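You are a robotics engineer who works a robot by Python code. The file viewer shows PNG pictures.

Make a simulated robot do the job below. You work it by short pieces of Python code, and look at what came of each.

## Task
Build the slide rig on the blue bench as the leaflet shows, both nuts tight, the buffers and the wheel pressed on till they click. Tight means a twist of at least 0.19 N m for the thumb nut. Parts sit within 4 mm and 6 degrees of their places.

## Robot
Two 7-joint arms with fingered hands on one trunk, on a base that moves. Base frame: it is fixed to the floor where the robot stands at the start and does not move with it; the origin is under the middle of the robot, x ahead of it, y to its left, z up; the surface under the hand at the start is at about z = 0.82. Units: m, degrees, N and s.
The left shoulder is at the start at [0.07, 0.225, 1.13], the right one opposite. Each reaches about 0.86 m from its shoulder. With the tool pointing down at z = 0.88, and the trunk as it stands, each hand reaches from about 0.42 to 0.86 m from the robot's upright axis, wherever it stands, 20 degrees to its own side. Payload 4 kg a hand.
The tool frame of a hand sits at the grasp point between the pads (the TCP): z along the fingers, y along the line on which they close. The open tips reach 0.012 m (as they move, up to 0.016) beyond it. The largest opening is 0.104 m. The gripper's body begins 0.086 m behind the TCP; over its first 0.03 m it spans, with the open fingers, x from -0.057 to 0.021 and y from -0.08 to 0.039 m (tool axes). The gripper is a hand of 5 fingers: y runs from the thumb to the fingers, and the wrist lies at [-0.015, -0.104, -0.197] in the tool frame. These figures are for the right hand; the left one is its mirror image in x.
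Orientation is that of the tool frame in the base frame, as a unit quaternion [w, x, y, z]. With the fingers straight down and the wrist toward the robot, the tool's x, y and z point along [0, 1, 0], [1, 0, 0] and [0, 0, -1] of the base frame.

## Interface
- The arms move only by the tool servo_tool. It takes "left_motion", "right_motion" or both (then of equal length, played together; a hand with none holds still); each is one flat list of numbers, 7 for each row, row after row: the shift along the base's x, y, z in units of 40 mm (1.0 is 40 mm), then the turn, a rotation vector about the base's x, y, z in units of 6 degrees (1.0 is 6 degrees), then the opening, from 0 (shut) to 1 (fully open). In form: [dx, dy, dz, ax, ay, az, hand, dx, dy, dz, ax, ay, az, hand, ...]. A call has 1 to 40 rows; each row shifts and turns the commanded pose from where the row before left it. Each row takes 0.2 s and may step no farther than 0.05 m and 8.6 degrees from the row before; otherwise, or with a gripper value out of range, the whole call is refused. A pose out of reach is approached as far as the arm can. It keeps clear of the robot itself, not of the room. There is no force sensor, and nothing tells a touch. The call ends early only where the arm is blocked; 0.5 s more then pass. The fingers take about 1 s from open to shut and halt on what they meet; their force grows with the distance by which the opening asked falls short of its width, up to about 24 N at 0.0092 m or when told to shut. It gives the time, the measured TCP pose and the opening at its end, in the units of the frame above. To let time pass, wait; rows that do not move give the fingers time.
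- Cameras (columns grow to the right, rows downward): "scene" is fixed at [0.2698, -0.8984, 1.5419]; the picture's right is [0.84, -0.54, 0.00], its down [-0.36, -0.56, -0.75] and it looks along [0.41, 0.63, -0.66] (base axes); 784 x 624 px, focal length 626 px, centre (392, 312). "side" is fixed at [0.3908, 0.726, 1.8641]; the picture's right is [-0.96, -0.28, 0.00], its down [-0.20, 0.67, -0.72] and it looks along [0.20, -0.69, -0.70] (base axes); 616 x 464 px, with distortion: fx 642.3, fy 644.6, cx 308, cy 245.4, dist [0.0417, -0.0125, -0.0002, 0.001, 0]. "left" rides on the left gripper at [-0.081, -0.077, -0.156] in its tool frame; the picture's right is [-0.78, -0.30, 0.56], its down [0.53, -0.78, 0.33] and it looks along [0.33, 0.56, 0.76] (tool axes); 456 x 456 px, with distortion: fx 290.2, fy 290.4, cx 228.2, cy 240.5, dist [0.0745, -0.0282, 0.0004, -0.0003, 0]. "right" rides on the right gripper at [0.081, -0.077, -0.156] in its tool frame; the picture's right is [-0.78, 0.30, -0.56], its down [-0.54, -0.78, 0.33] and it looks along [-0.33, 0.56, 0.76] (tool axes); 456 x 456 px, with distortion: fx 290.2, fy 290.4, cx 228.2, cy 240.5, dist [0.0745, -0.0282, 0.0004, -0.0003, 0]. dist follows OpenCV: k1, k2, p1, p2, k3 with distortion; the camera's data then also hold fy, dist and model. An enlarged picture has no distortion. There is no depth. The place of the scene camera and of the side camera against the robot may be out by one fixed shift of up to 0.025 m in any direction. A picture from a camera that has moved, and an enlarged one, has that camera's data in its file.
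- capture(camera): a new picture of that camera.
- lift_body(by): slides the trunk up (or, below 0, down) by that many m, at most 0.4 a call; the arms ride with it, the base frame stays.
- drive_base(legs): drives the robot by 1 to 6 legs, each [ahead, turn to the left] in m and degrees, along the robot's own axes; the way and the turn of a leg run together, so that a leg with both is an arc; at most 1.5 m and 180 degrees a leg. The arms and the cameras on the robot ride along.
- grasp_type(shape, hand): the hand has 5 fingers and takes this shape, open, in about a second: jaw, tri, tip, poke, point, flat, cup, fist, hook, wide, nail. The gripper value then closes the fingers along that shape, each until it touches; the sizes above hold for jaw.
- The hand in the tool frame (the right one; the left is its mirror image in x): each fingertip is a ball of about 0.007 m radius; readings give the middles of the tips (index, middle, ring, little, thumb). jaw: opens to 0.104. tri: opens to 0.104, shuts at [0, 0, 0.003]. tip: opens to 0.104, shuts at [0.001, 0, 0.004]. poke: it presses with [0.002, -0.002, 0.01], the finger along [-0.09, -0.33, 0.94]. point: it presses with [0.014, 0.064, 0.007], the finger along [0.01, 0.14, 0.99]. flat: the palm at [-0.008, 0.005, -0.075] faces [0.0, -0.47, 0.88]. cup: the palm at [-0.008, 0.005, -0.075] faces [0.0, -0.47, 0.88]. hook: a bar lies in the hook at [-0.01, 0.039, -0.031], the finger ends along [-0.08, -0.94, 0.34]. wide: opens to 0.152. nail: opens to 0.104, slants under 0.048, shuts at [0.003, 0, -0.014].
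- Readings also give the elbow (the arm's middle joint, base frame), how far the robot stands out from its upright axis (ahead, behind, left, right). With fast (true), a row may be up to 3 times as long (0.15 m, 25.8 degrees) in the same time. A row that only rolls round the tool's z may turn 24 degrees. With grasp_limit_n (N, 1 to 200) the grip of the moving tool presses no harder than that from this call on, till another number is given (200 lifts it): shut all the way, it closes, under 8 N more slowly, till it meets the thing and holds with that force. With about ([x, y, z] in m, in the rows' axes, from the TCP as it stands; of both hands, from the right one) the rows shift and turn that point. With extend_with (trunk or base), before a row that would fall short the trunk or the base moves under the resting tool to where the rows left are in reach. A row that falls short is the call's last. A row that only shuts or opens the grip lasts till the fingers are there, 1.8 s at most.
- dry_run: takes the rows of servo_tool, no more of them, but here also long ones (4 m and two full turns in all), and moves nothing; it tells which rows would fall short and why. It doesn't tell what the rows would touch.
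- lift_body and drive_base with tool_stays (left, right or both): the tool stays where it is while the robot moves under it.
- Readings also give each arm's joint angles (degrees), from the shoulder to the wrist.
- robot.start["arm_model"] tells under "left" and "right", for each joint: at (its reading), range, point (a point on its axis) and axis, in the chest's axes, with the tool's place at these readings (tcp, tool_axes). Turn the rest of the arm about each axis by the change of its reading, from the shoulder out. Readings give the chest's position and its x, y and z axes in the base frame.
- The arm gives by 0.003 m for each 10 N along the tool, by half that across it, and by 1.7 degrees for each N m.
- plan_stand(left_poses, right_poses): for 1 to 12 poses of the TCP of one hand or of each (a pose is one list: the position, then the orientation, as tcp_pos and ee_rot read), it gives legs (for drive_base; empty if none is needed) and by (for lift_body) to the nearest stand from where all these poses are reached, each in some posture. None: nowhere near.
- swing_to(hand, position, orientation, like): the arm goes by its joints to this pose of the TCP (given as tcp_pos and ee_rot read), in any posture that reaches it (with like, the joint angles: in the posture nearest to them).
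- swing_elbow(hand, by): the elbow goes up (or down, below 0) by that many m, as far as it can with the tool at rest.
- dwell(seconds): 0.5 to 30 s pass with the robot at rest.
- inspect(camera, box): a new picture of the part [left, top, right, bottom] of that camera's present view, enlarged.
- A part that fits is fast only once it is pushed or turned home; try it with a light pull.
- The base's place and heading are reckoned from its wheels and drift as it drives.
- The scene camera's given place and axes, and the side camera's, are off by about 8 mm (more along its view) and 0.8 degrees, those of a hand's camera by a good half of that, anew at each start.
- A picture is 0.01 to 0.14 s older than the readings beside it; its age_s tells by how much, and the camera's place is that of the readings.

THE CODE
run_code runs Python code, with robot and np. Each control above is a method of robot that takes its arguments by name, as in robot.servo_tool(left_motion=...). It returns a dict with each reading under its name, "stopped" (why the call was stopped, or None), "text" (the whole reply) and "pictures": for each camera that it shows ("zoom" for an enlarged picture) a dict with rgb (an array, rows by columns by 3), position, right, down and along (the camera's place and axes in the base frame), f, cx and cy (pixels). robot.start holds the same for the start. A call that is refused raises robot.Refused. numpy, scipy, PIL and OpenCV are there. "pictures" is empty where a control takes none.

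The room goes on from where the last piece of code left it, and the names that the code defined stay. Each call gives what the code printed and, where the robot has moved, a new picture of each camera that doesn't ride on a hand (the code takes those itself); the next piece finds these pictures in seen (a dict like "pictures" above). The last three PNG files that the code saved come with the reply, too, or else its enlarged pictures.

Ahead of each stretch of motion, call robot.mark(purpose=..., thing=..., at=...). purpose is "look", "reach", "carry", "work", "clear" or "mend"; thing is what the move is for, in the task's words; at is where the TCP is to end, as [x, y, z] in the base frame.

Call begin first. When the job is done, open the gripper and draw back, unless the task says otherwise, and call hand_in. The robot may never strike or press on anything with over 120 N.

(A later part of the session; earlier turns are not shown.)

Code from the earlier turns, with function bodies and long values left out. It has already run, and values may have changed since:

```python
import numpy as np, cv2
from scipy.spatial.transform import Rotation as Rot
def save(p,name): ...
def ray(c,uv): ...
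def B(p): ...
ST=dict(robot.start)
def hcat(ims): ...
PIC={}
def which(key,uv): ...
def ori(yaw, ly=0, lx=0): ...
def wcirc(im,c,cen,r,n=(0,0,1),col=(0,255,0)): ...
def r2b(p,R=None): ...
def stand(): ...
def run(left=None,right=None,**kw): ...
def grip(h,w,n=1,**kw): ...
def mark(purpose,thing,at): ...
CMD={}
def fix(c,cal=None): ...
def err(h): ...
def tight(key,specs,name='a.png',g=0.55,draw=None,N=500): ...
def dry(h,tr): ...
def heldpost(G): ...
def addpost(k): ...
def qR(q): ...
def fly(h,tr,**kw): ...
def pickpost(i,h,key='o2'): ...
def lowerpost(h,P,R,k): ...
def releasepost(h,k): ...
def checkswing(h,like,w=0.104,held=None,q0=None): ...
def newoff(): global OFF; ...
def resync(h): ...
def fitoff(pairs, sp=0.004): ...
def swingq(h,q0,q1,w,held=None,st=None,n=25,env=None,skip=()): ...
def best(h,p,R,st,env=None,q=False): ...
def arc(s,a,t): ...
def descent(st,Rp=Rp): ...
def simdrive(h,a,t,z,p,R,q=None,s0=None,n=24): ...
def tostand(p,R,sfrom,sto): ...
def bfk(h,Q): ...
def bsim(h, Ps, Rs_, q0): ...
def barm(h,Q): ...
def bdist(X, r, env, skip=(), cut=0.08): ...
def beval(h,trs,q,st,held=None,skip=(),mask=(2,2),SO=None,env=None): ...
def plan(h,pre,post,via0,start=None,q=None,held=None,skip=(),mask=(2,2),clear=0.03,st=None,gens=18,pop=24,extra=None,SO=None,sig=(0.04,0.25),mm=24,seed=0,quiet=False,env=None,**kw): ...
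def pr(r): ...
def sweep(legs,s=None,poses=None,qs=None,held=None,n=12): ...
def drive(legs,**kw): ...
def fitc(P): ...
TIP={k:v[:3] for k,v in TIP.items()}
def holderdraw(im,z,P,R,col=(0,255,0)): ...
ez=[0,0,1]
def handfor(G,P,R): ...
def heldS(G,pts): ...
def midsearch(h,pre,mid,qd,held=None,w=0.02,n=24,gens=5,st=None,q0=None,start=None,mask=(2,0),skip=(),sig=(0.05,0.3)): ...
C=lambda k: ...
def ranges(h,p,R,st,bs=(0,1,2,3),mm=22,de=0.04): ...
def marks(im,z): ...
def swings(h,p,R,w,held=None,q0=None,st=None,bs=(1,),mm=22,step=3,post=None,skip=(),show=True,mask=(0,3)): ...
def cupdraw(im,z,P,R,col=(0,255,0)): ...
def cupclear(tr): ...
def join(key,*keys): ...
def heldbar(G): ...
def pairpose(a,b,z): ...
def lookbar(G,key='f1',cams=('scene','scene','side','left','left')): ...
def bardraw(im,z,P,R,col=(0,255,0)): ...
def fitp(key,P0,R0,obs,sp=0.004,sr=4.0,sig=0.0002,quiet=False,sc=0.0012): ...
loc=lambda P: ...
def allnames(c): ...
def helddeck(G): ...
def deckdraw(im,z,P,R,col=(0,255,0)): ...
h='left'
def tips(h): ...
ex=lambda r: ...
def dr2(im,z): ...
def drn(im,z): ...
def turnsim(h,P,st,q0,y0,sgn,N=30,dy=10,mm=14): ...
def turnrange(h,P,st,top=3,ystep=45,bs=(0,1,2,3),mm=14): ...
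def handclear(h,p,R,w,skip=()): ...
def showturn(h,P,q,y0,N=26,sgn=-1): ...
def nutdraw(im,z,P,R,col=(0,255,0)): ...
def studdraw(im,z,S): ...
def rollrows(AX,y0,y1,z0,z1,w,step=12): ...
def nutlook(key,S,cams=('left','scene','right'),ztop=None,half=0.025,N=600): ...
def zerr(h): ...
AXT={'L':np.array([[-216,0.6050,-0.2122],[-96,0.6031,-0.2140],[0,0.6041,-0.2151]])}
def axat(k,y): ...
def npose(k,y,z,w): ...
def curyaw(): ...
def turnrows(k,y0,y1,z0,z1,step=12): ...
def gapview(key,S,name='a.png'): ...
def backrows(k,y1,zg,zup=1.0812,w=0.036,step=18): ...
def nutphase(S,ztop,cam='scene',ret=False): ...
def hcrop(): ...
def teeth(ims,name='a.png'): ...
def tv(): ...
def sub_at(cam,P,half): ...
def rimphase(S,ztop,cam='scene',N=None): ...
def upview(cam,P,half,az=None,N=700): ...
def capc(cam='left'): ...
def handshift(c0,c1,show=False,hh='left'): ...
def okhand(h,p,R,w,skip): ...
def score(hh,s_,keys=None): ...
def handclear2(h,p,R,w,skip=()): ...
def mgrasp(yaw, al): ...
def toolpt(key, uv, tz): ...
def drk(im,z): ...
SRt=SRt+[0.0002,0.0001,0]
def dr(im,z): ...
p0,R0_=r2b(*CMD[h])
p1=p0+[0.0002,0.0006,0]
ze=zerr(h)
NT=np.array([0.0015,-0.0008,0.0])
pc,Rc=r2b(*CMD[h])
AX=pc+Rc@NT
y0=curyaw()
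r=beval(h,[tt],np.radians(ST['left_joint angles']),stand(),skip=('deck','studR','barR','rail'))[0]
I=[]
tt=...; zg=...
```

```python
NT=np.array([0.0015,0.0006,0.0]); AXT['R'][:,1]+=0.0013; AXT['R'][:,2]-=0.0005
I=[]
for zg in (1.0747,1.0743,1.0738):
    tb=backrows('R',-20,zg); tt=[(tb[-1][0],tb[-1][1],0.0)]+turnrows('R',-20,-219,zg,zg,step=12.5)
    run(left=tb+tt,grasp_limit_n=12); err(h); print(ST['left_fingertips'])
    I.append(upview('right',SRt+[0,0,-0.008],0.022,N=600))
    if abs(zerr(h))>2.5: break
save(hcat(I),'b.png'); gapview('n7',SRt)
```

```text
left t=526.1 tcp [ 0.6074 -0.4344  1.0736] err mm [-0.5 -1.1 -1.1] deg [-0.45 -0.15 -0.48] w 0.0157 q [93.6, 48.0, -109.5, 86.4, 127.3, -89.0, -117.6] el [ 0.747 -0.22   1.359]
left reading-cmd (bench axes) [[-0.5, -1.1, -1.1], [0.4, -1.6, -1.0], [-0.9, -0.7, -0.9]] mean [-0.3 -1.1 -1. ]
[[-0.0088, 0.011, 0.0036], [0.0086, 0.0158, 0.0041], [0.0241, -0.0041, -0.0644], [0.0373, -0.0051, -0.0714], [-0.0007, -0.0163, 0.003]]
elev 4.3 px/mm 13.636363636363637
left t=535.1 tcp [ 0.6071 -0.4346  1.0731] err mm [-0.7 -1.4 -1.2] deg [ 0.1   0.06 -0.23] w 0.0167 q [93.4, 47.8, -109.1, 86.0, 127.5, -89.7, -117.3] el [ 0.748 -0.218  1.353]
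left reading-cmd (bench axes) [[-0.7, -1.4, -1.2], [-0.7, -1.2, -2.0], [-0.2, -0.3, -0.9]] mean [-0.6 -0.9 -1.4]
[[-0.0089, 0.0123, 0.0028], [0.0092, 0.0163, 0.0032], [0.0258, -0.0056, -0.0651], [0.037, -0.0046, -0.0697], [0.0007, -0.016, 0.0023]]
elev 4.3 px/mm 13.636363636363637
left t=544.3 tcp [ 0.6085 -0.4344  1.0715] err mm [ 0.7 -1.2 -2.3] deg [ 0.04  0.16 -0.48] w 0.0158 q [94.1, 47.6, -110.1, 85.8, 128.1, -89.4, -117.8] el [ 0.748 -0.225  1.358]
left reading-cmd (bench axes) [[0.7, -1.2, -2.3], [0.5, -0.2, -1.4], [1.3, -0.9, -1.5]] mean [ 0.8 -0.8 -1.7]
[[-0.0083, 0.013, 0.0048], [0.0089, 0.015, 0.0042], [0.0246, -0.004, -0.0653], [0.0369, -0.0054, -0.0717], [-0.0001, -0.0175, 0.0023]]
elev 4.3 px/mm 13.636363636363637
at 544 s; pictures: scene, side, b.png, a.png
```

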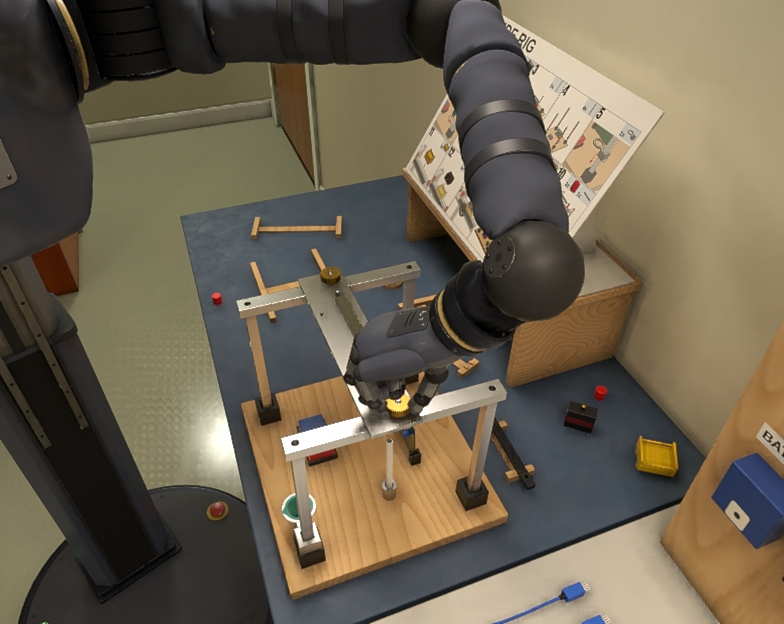

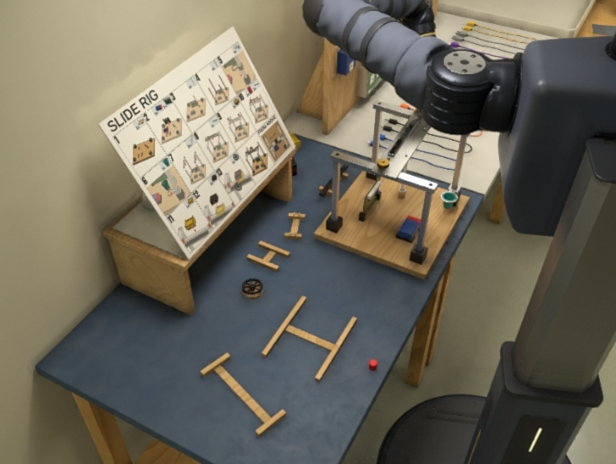

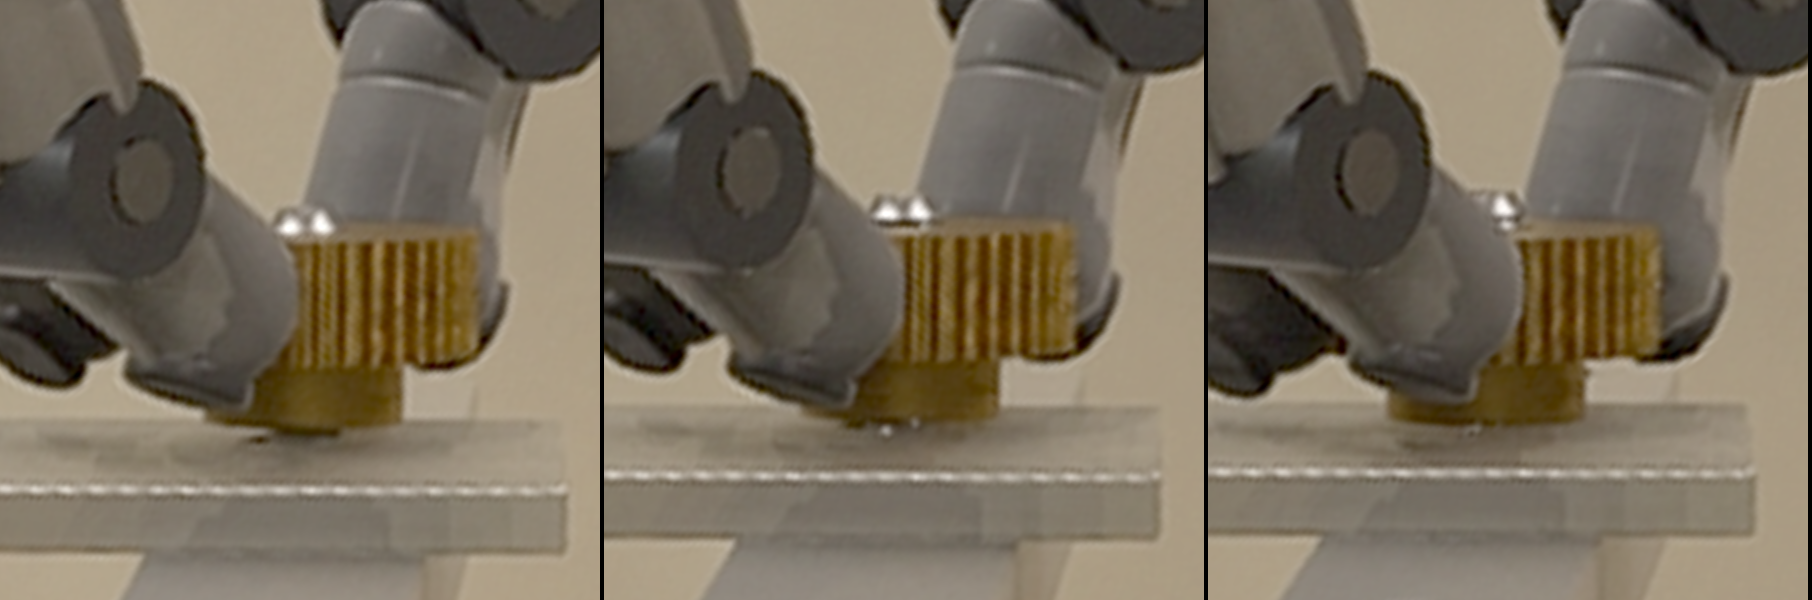

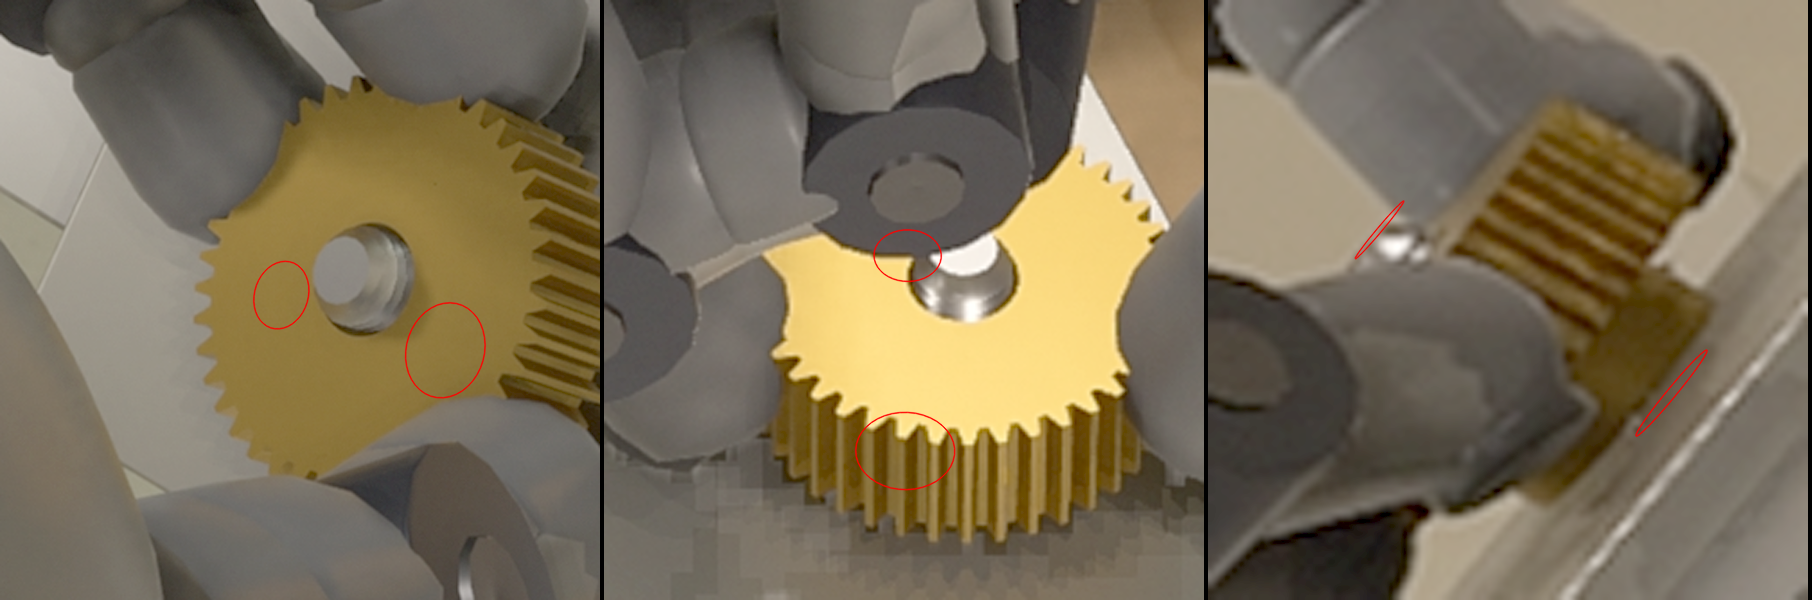

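```python
grip(h,0.036); err(h)
gapview('n8',SRt,name='b.png'); I=[upview('right',SRt+[0,0,-0.008],0.022,N=600)]
tight('n8b',[('scene',[0.4986,-0.437,1.05],0.025),('scene',[0.7105,-0.4376,1.05],0.025),('right',[0.4986,-0.437,1.045],0.03)],N=600,draw=lambda im,z:[wcirc(im,z,np.array(TIP[k]),0.003,ez,(255,0,0)) for k in ('NR','FR')])
```

```text
left t=545.8 tcp [ 0.6082 -0.4346  1.0718] err mm [ 0.4 -1.3 -2. ] deg [ 0.1   0.06 -0.37] w 0.0370 q [94.2, 47.7, -110.1, 85.9, 128.1, -89.3, -117.6] el [ 0.749 -0.223  1.36 ]
left reading-cmd (bench axes) [[0.4, -1.3, -2.0], [1.3, -1.8, -1.2], [1.1, -1.2, -0.8]] mean [ 0.9 -1.4 -1.3]
elev 4.3 px/mm 13.636363636363637
at 546 s; pictures: scene, side, b.png, a.png
```

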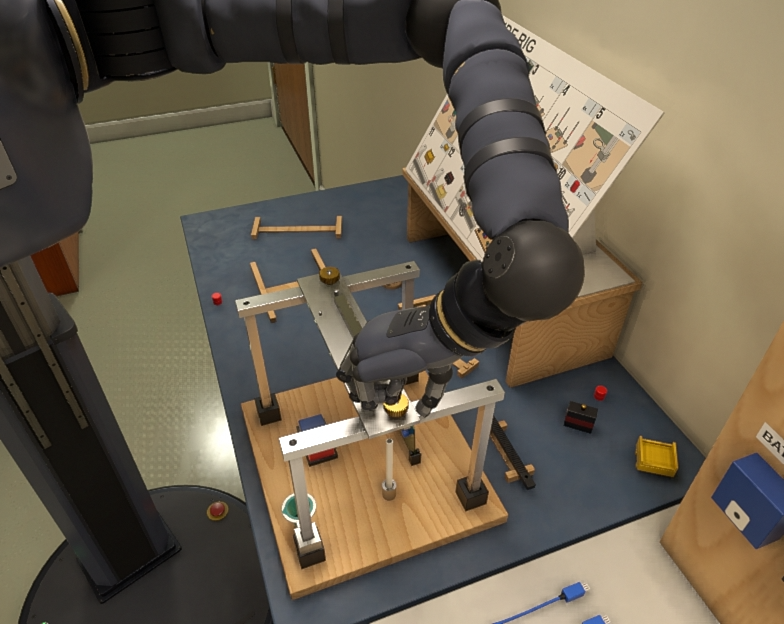

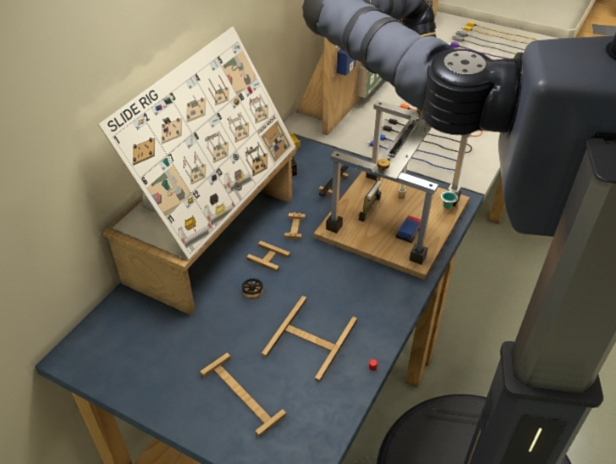

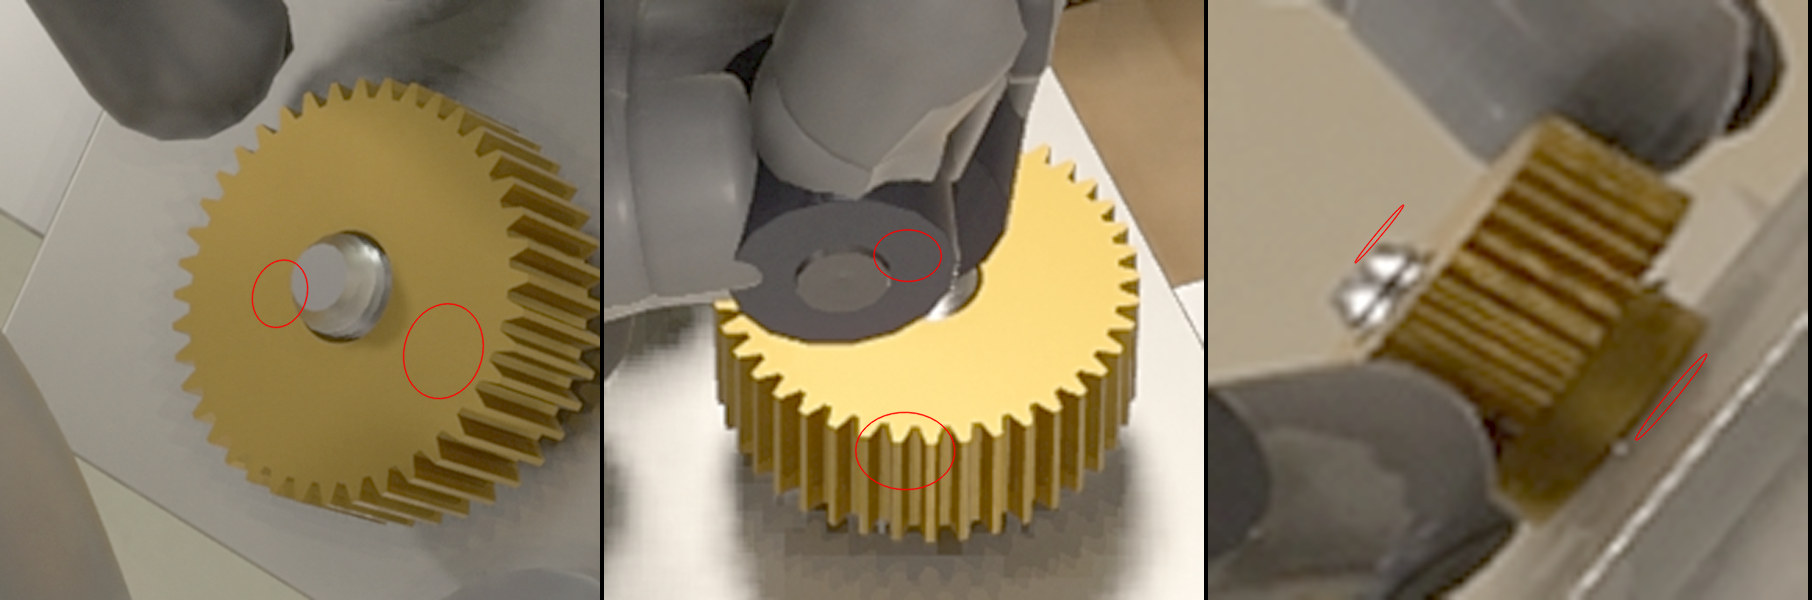

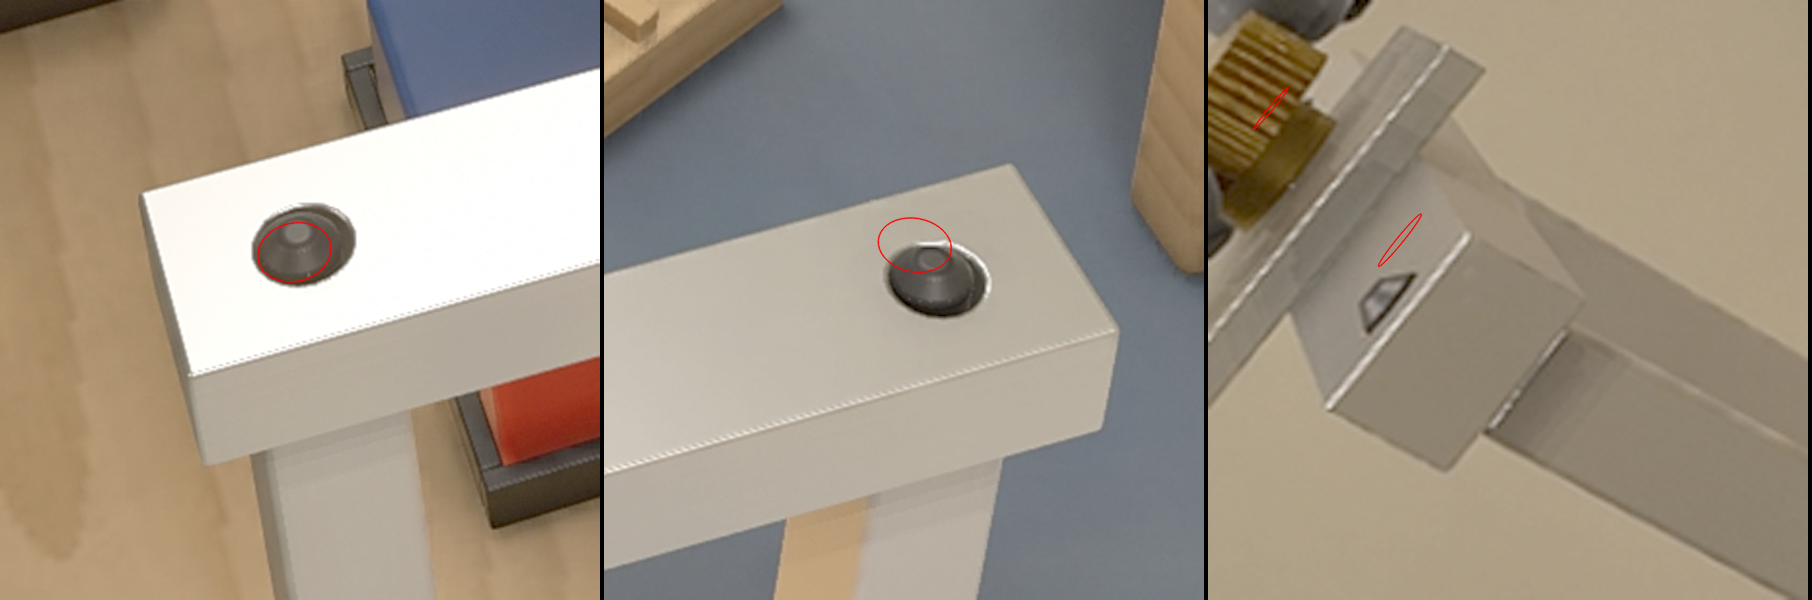

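```python
def mount(hh='left'):
    c=capc(hh); cf=fix(c); Rc=np.stack([cf['right'],cf['down'],cf['along']],1)
    pt=np.array(ST[hh+'_tcp_pos']); Rt_=Rot.from_quat(np.roll(ST[hh+'_ee_rot'],-1)).as_matrix()
    pt,Rt_=r2b(pt,Rt_); Rc=np.stack([B(cf['position']+Rc[:,i])-B(cf['position']) for i in range(3)],1)
    return Rt_.T@(B(cf['position'])-pt),Rt_.T@Rc
MNT={k:mount(k) for k in ('left','right')}; print(MNT['left'])
def toolray(key,uv):
    z,u=which(key,uv); cf=fix(z); d=ray(cf,u); dc=np.array([d@cf['right'],d@cf['down'],d@cf['along']]); c,R=MNT[z['cam']]; return c,R@dc
def toolpt(key,uv,tz):
    c,d=toolray(key,uv); return c+d*(tz-c[2])/d[2]
print('n5 (centred hold)',toolpt('n5',(270,317),-0.0027).round(4)); print('n6',toolpt('n6',(262,221),-0.0027).round(4))
print('n7 (last stroke)',toolpt('n7',(363,280),-0.0005).round(4)); print('n8 (open)',toolpt('n8',(343,286),-0.0005).round(4))
print('left nut n14',toolpt('n14',(311,280),-0.0005).round(4),'n10',toolpt('n10',(254,294),-0.0015).round(4))
```

```text
(array([-0.0611, -0.0814, -0.1548]), array([[-0.772 ,  0.5453,  0.3266],
       [-0.3009, -0.7661,  0.5679],
       [ 0.5599,  0.3401,  0.7555]]))
n5 (centred hold) [ 0.0188 -0.0032 -0.0027]
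n6 [ 0.018  -0.0034 -0.0027]
n7 (last stroke) [ 0.0197 -0.0024 -0.0005]
n8 (open) [ 0.0195 -0.0006 -0.0005]
left nut n14 [ 0.0187 -0.003  -0.0005] n10 [ 0.0204 -0.003  -0.0015]
at 546 s; pictures: none, as the robot has not moved
```

```python
def mount(hh='left'):
    tight('tmp',[(hh,r2b(*CMD[hh])[0],0.03)],name='tmp.png',N=200); cf=fix(PIC['tmp'][0][0]); Rc=np.stack([cf['right'],cf['down'],cf['along']],1)
    pt=np.array(ST[hh+'_tcp_pos']); Rt_=Rot.from_quat(np.roll(ST[hh+'_ee_rot'],-1)).as_matrix()
    pt,Rt_=r2b(pt,Rt_); Rc=np.stack([B(cf['position']+Rc[:,i])-B(cf['position']) for i in range(3)],1)
    return Rt_.T@(B(cf['position'])-pt),Rt_.T@Rc
MNT={k:mount(k) for k in ('left','right')}; print(MNT['left'][0],MNT['right'][0]); print('centred',toolpt('n5',(270,317),-0.0027).round(4))
NT=np.array([0.0015,-0.0008,0.0]); AXT['R']=np.array([[-230,0.6058,-0.4335],[-130,0.6047,-0.4335],[-20,0.6037,-0.4335]])
zg=1.0718
run(left=[npose('R',y_,z_,0.036) for y_,z_ in ((-211,1.0735),(-195,1.0735),(-179,1.073),(-163,1.0725),(-147,zg),(-138.6,zg),(-133,zg))]); err(h)
gapview('n9',SRt,name='b.png'); save(upview('right',SRt+[0,0,-0.008],0.022),'a.png')
```

```text
[-0.0796 -0.078  -0.1548] [ 0.0773 -0.0789 -0.1511]
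centred [ 0.0015 -0.0011 -0.0027]
left t=547.7 tcp [ 0.6023 -0.435   1.0724] err mm [-0.8 -2.   0.6] deg [ 0.03  0.11 -0.04] w 0.0371 q [99.7, 71.4, -117.5, 113.8, 105.6, -38.6, -32.9] el [ 0.781 -0.087  1.367]
left reading-cmd (bench axes) [[-0.8, -1.9, 0.6], [-0.4, -0.8, -0.4], [0.3, -3.1, 0.5]] mean [-0.3 -2.   0.2]
elev 4.3 px/mm 15.909090909090908
at 548 s; pictures: scene, side, tmp.png, b.png, a.png
```

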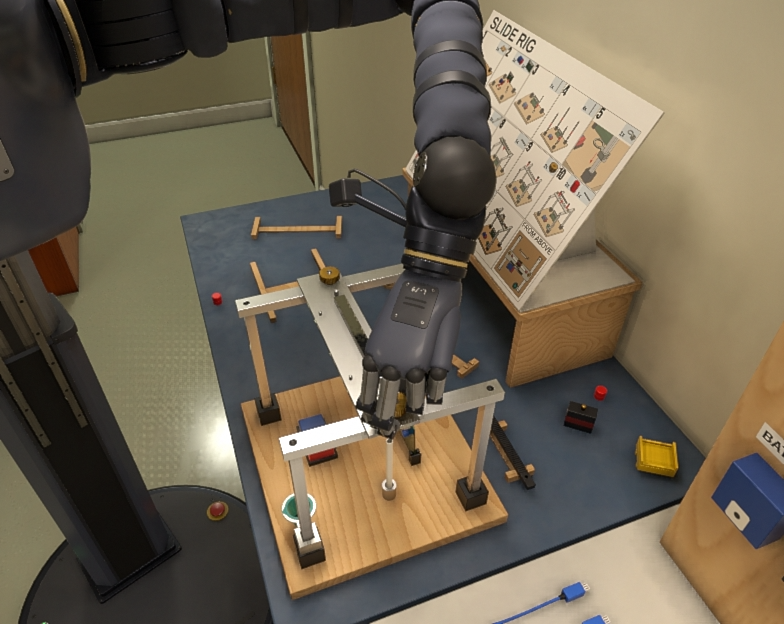

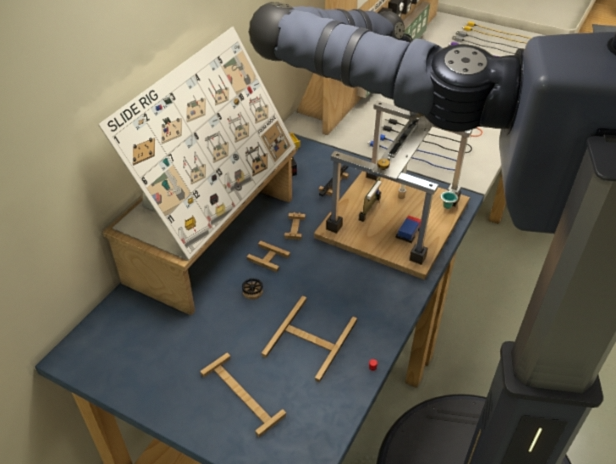

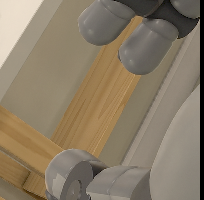

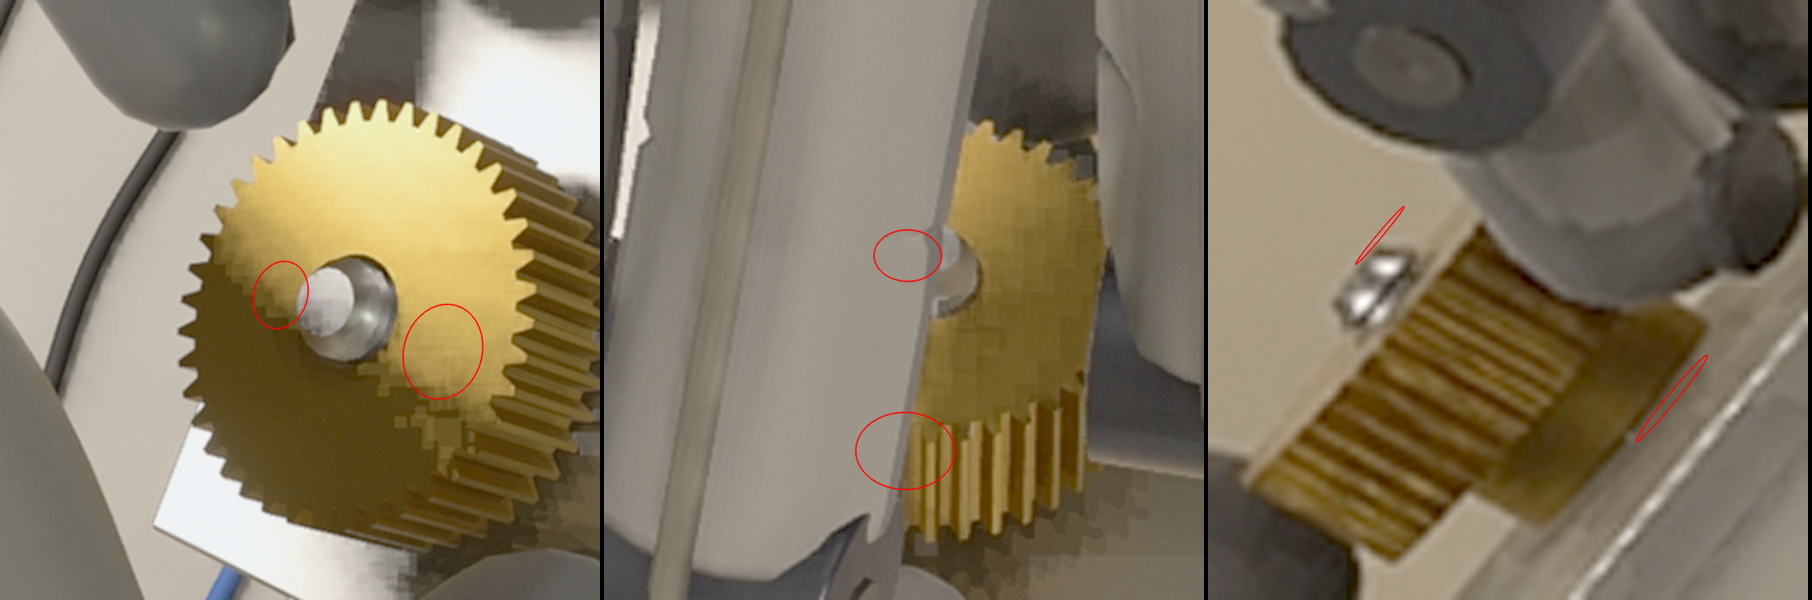

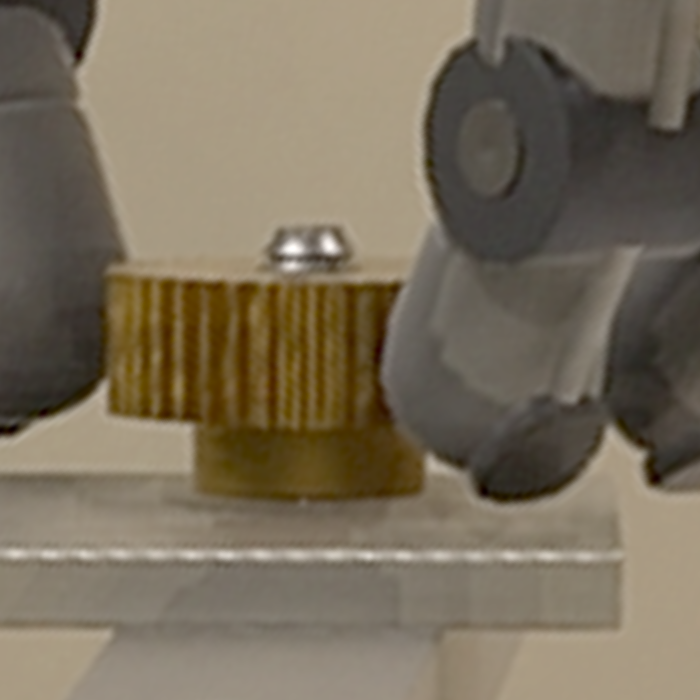

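```python
d=toolpt('n9',(345,309),-0.0014)-toolpt('n5',(270,317),-0.0027); d[2]=0; dw=ori(-133)@d; print(d.round(4),dw.round(4))
dw=np.clip(dw,-0.002,0.002); AXT['R'][1,1:]+=dw[:2]
run(left=[npose('R',-133,zg,0.036),npose('R',-133,zg,0.0)]+turnrows('R',-133,-219,zg,zg,step=11),grasp_limit_n=20); err(h); print(ST['left_fingertips'])
cL=capc(); I=[upview('right',SRt+[0,0,-0.008],0.022,N=600)]
back=lambda: [npose('R',y_,zg,0.036) for y_ in (-211,-195,-179,-163,-147,-138.6,-133)]
grip(h,0.036); cU=capc(); x=handshift(cL,cU)
if -np.degrees(x[5])/1.7<0.1:
    run(left=back()+[npose('R',-133,zg,0.0)]+turnrows('R',-133,-219,zg,zg,step=8.4),grasp_limit_n=22); err(h); print(ST['left_fingertips'])
    cL=capc(); I.append(upview('right',SRt+[0,0,-0.008],0.022,N=600)); Iph=rimphase(SRt,1.0731)
    grip(h,0.036); cU=capc(); x=handshift(cL,cU,True); I.append(upview('right',SRt+[0,0,-0.008],0.022,N=600))
save(hcat(I),'a.png')
```

```text
[0.001  0.0001 0.    ] [ 0.0007 -0.0008  0.    ]
left t=551.0 tcp [ 0.6053 -0.4318  1.0707] err mm [-0.7  0.1 -1.1] deg [ 0.16 -0.04 -0.48] w 0.0161 q [93.3, 47.6, -109.7, 86.2, 127.4, -89.0, -117.4] el [ 0.746 -0.222  1.357]
left reading-cmd (bench axes) [[-0.7, 0.1, -1.1], [-0.8, -1.5, -1.7], [0.2, -0.6, -0.7]] mean [-0.5 -0.7 -1.2]
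[[-0.0079, 0.0117, 0.0038], [0.0095, 0.0149, 0.0037], [0.025, -0.0054, -0.0644], [0.0373, -0.0054, -0.0701], [-0.0005, -0.0173, 0.002]]
elev 4.3 px/mm 13.636363636363637
left t=552.5 tcp [ 0.6054 -0.432   1.0707] err mm [-0.7 -0.1 -1.1] deg [ 0.22 -0.13 -0.37] w 0.0367 q [93.3, 47.7, -109.7, 86.3, 127.4, -88.9, -117.3] el [ 0.746 -0.222  1.357]
{'hand': 136, 'barR': 23, 'bench': 18, 'PFR': 11, 'pcbR': 7, 'deck': 79, 'board': 28, 'floor': 120, 'battery': 4, 'rail': 18, 'barL': 10, 'studR': 1, None: 4, 'nutL': 2, 'PNL': 2, 'tubeR': 1, 'slotR': 1}
177 pts; shift mm [ 0.06 -0.2   0.04] turn deg [ 0.031 -0.086  0.12 ] sd [0.01  0.004 0.003] med res 0.046 -> twist Nm -0.071
left t=558.0 tcp [ 0.6055 -0.4322  1.0707] err mm [-0.5 -0.3 -1.1] deg [-0.04 -0.16 -0.12] w 0.0162 q [94.1, 47.8, -110.3, 86.6, 127.8, -88.8, -117.2] el [ 0.746 -0.222  1.36 ]
left reading-cmd (bench axes) [[-0.6, -0.3, -1.1], [0.1, -0.9, -2.1], [0.1, -1.0, 0.1]] mean [-0.1 -0.7 -1. ]
[[-0.0095, 0.0122, 0.0028], [0.0103, 0.013, 0.004], [0.0254, -0.0048, -0.0664], [0.0369, -0.0062, -0.0708], [-0.0005, -0.0179, 0.0028]]
elev 4.3 px/mm 13.636363636363637
left t=559.5 tcp [ 0.6052 -0.4325  1.0727] err mm [-0.9 -0.6  0.9] deg [-0.04 -0.16 -0.12] w 0.0371 q [94.2, 47.8, -110.2, 86.6, 127.9, -88.9, -117.1] el [ 0.746 -0.222  1.36 ]
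{'hand': 133, 'board': 26, 'pcbR': 4, 'bench': 14, 'deck': 82, 'rail': 23, 'floor': 126, 'PFR': 14, 'battery': 6, 'barL': 10, 'barR': 23, 'studR': 1, None: 2, 'tubeR': 2, 'PNL': 3, 'holder': 2}
176 pts; shift mm [-0.04 -0.28  1.21] turn deg [ 0.009 -0.028  0.014] sd [0.011 0.005 0.003] med res 0.063 -> twist Nm -0.008
elev 4.3 px/mm 13.636363636363637
at 560 s; pictures: scene, side, b.png, a.png
```

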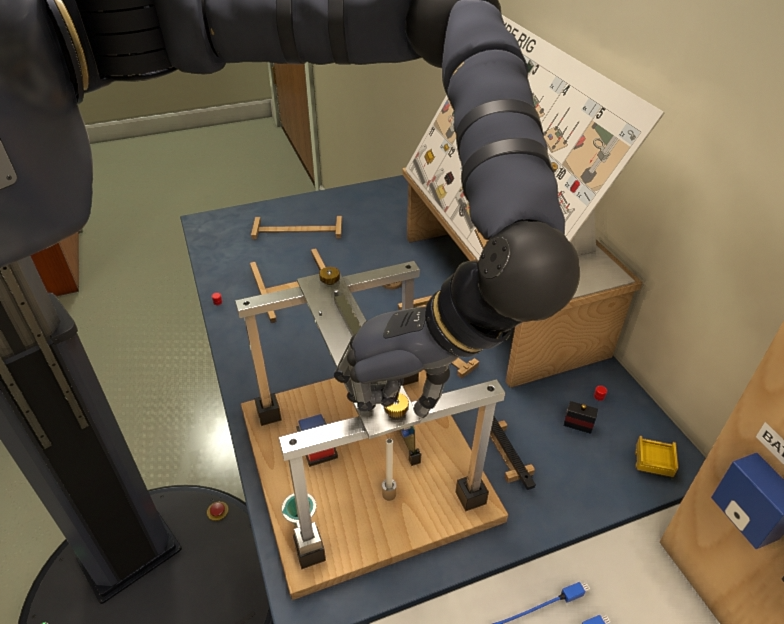

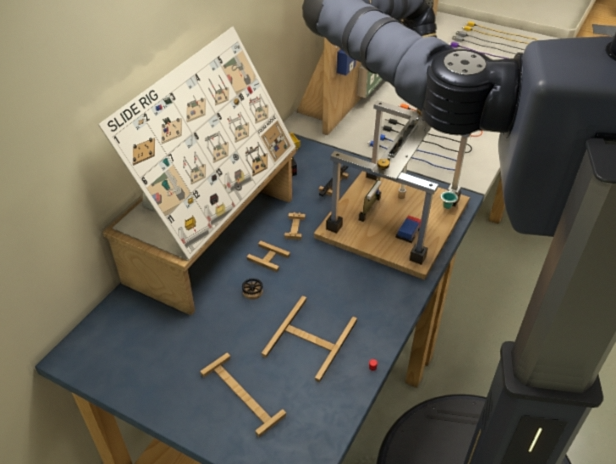

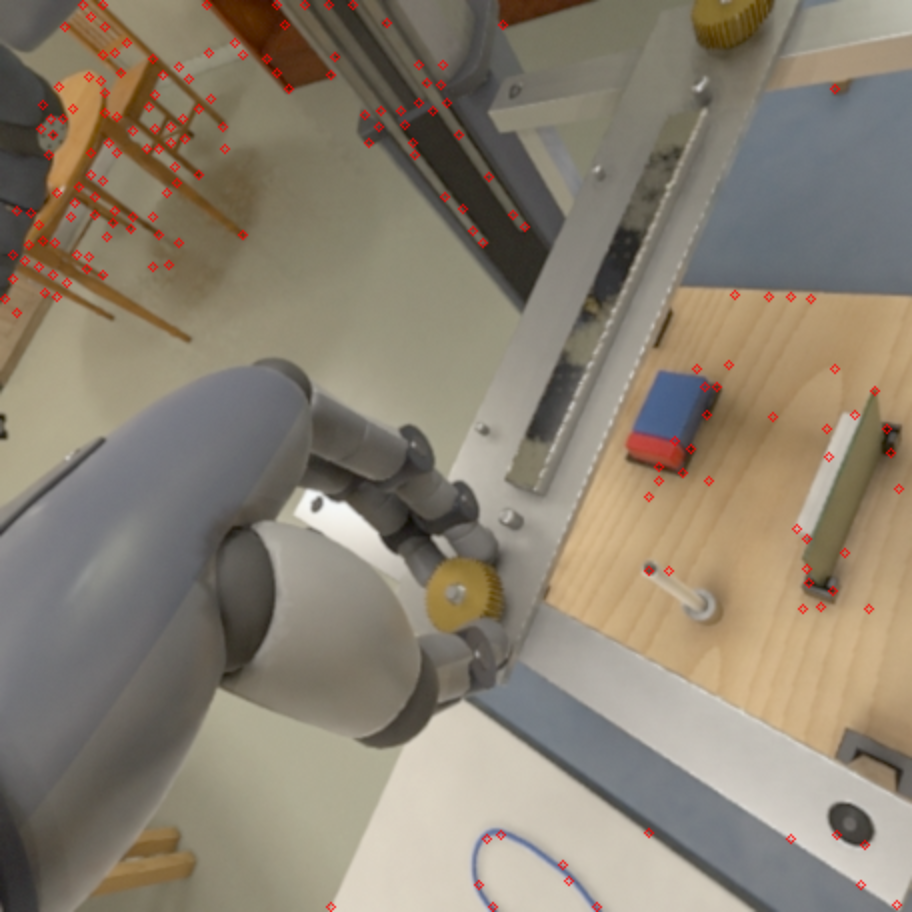

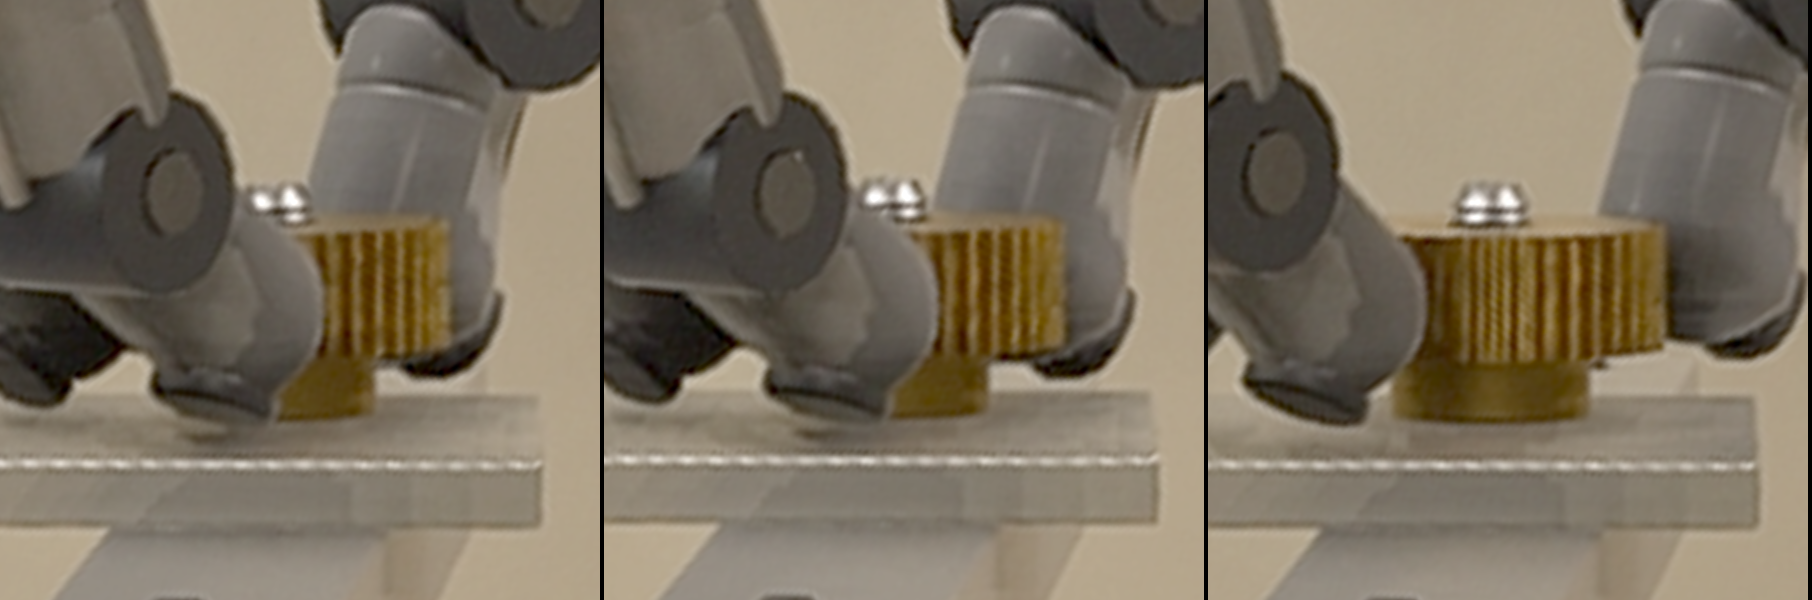

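```python
cU0=cU; Iph0=rimphase(SRt,1.0731)
run(left=back()+[npose('R',-133,zg,0.0)]+turnrows('R',-133,-219,zg,zg,step=8.4),grasp_limit_n=200); err(h); print(ST['left_fingertips'])
cL=capc(); I=[upview('right',SRt+[0,0,-0.008],0.022,N=600)]
grip(h,0.038); cU=capc(); x=handshift(cL,cU); I.append(upview('right',SRt+[0,0,-0.008],0.022,N=600))
save(hcat(I),'a.png'); Iph1=rimphase(SRt,1.0731); save(hcat([Iph0,Iph1]),'b.png')
```

```text
left t=565.2 tcp [ 0.6053 -0.4329  1.0725] err mm [-0.8 -1.   0.7] deg [-0.1  -0.06 -0.01] w 0.0133 q [94.0, 47.7, -110.6, 86.4, 127.9, -88.2, -117.4] el [ 0.746 -0.222  1.362]
left reading-cmd (bench axes) [[-0.8, -1.0, 0.7], [0.8, -1.6, -0.4], [-0.0, -2.5, -0.9]] mean [ 0.  -1.7 -0.2]
[[-0.0092, 0.012, 0.0039], [0.0083, 0.0135, 0.0037], [0.0251, -0.0052, -0.0658], [0.0372, -0.0064, -0.07], [-0.003, -0.0182, 0.0029]]
elev 4.3 px/mm 13.636363636363637
left t=566.6 tcp [ 0.6076 -0.4328  1.0707] err mm [ 1.5 -0.8 -1.1] deg [-0.16  0.04 -0.12] w 0.0377 q [93.8, 47.7, -110.6, 86.3, 127.8, -88.3, -117.6] el [ 0.744 -0.223  1.356]
{'hand': 145, 'board': 29, 'deck': 70, 'pcbR': 6, 'floor': 127, 'battery': 5, 'PFR': 14, 'barR': 23, 'barL': 11, 'rail': 24, 'bench': 12, None: 5, 'holder': 2, 'tubeR': 1, 'PNL': 1}
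179 pts; shift mm [ 0.37  0.16 -1.03] turn deg [-0.031 -0.023 -0.173] sd [0.012 0.006 0.003] med res 0.081 -> twist Nm 0.102
elev 4.3 px/mm 13.636363636363637
at 567 s; pictures: scene, side, a.png, b.png
```

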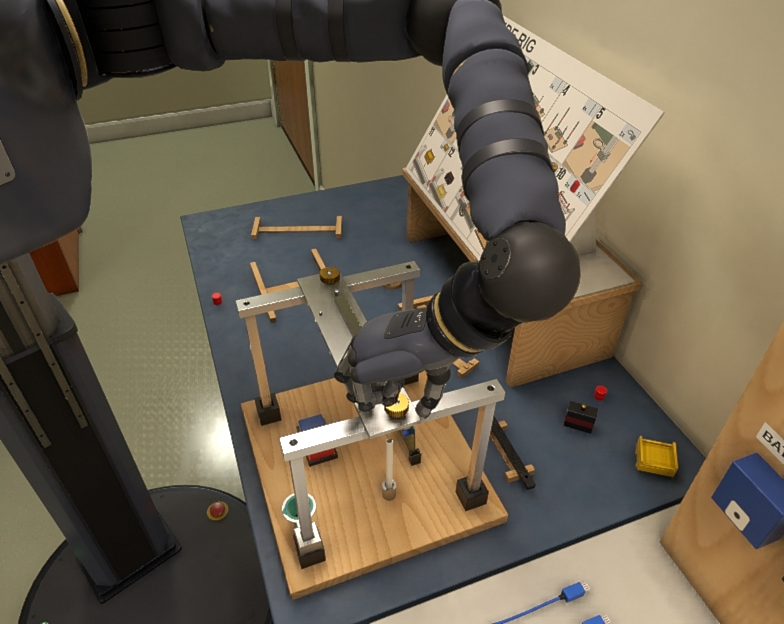

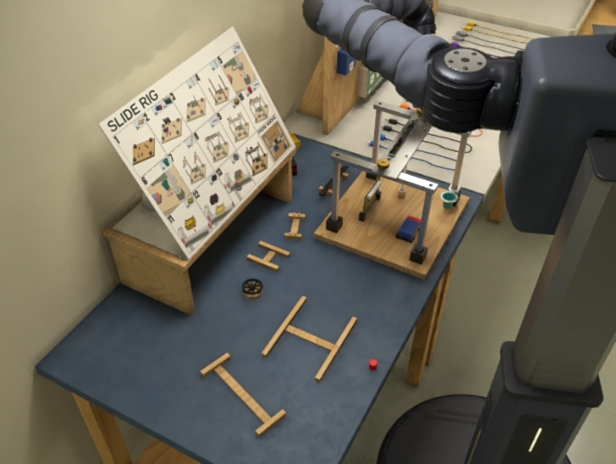

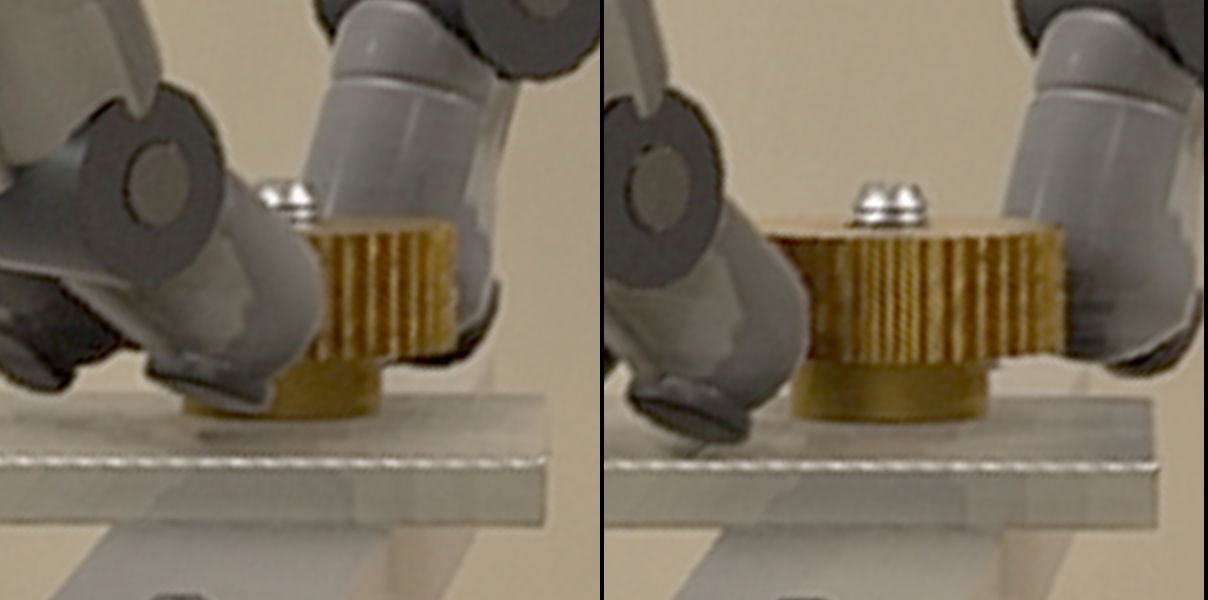

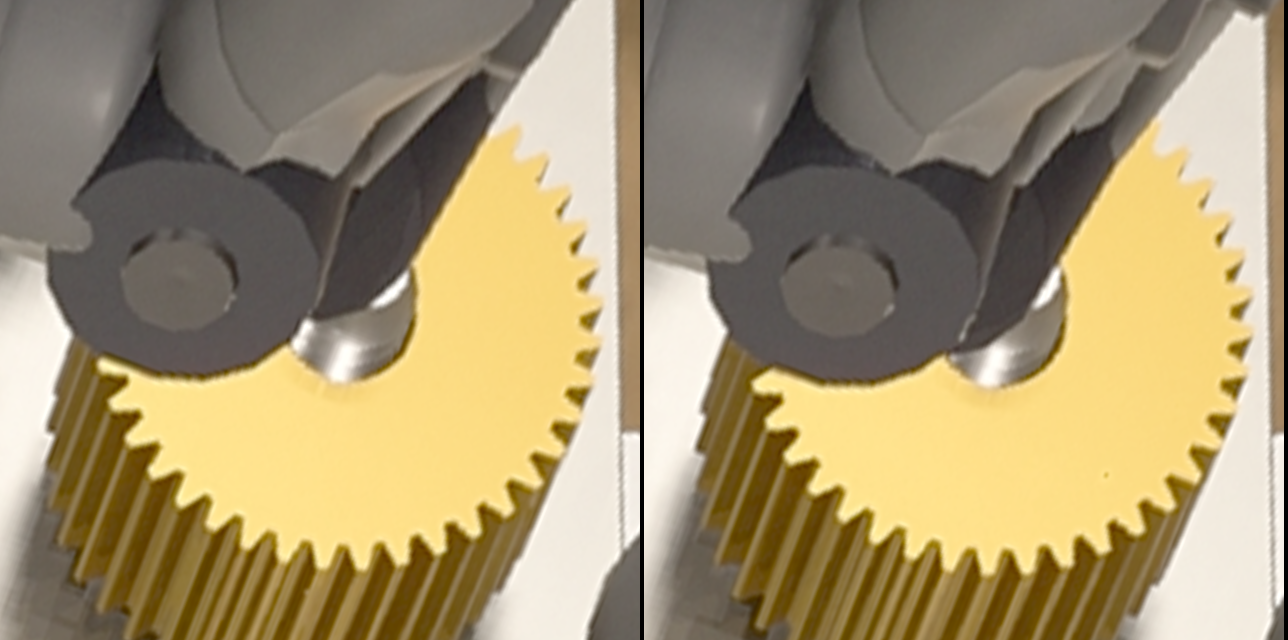

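```python
Iph0=Iph1
run(left=[npose('R',y_,zg,0.036) for y_ in (-211,-195,-179,-163,-154.6,-149)]+[npose('R',-149,zg,0.0)]+turnrows('R',-149,-219,zg,zg,step=8.4),grasp_limit_n=200); err(h); print(ST['left_fingertips'])
cL=capc(); I=[upview('right',SRt+[0,0,-0.008],0.022,N=600)]
grip(h,0.038); cU=capc(); x=handshift(cL,cU); I.append(upview('right',SRt+[0,0,-0.008],0.022,N=600))
save(hcat(I),'a.png'); Iph1=rimphase(SRt,1.0731); save(hcat([Iph0,Iph1]),'b.png')
```

```text
left t=571.3 tcp [ 0.6059 -0.4332  1.0698] err mm [-0.2 -1.2 -2. ] deg [ 0.12 -0.19  0.13] w 0.0129 q [93.6, 47.8, -109.7, 86.3, 127.6, -88.9, -116.9] el [ 0.747 -0.221  1.357]
left reading-cmd (bench axes) [[-0.2, -1.2, -2.0], [0.3, -1.7, 0.4], [0.2, -2.2, -0.4]] mean [ 0.1 -1.7 -0.7]
[[-0.0088, 0.014, 0.0036], [0.0093, 0.0096, 0.0033], [0.026, -0.0041, -0.0653], [0.0374, -0.0049, -0.0697], [-0.0064, -0.0159, 0.0034]]
elev 4.3 px/mm 13.636363636363637
left t=572.8 tcp [ 0.6066 -0.4322  1.0704] err mm [ 0.5 -0.3 -1.4] deg [ 0.02 -0.26 -0.12] w 0.0372 q [93.6, 47.7, -109.8, 86.4, 127.5, -89.1, -117.2] el [ 0.747 -0.222  1.356]
{'hand': 123, 'board': 23, 'pcbR': 5, 'deck': 57, 'floor': 121, 'battery': 5, 'barL': 11, 'PFR': 12, 'rail': 25, 'barR': 21, 'bench': 13, 'PNL': 2, None: 3, 'nutL': 4, 'tubeR': 1, 'holder': 4, 'slotR': 1}
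167 pts; shift mm [0.97 1.47 0.16] turn deg [-0.022 -0.057 -0.417] sd [0.012 0.005 0.003] med res 0.075 -> twist Nm 0.245
elev 4.3 px/mm 13.636363636363637
at 573 s; pictures: scene, side, a.png, b.png
```

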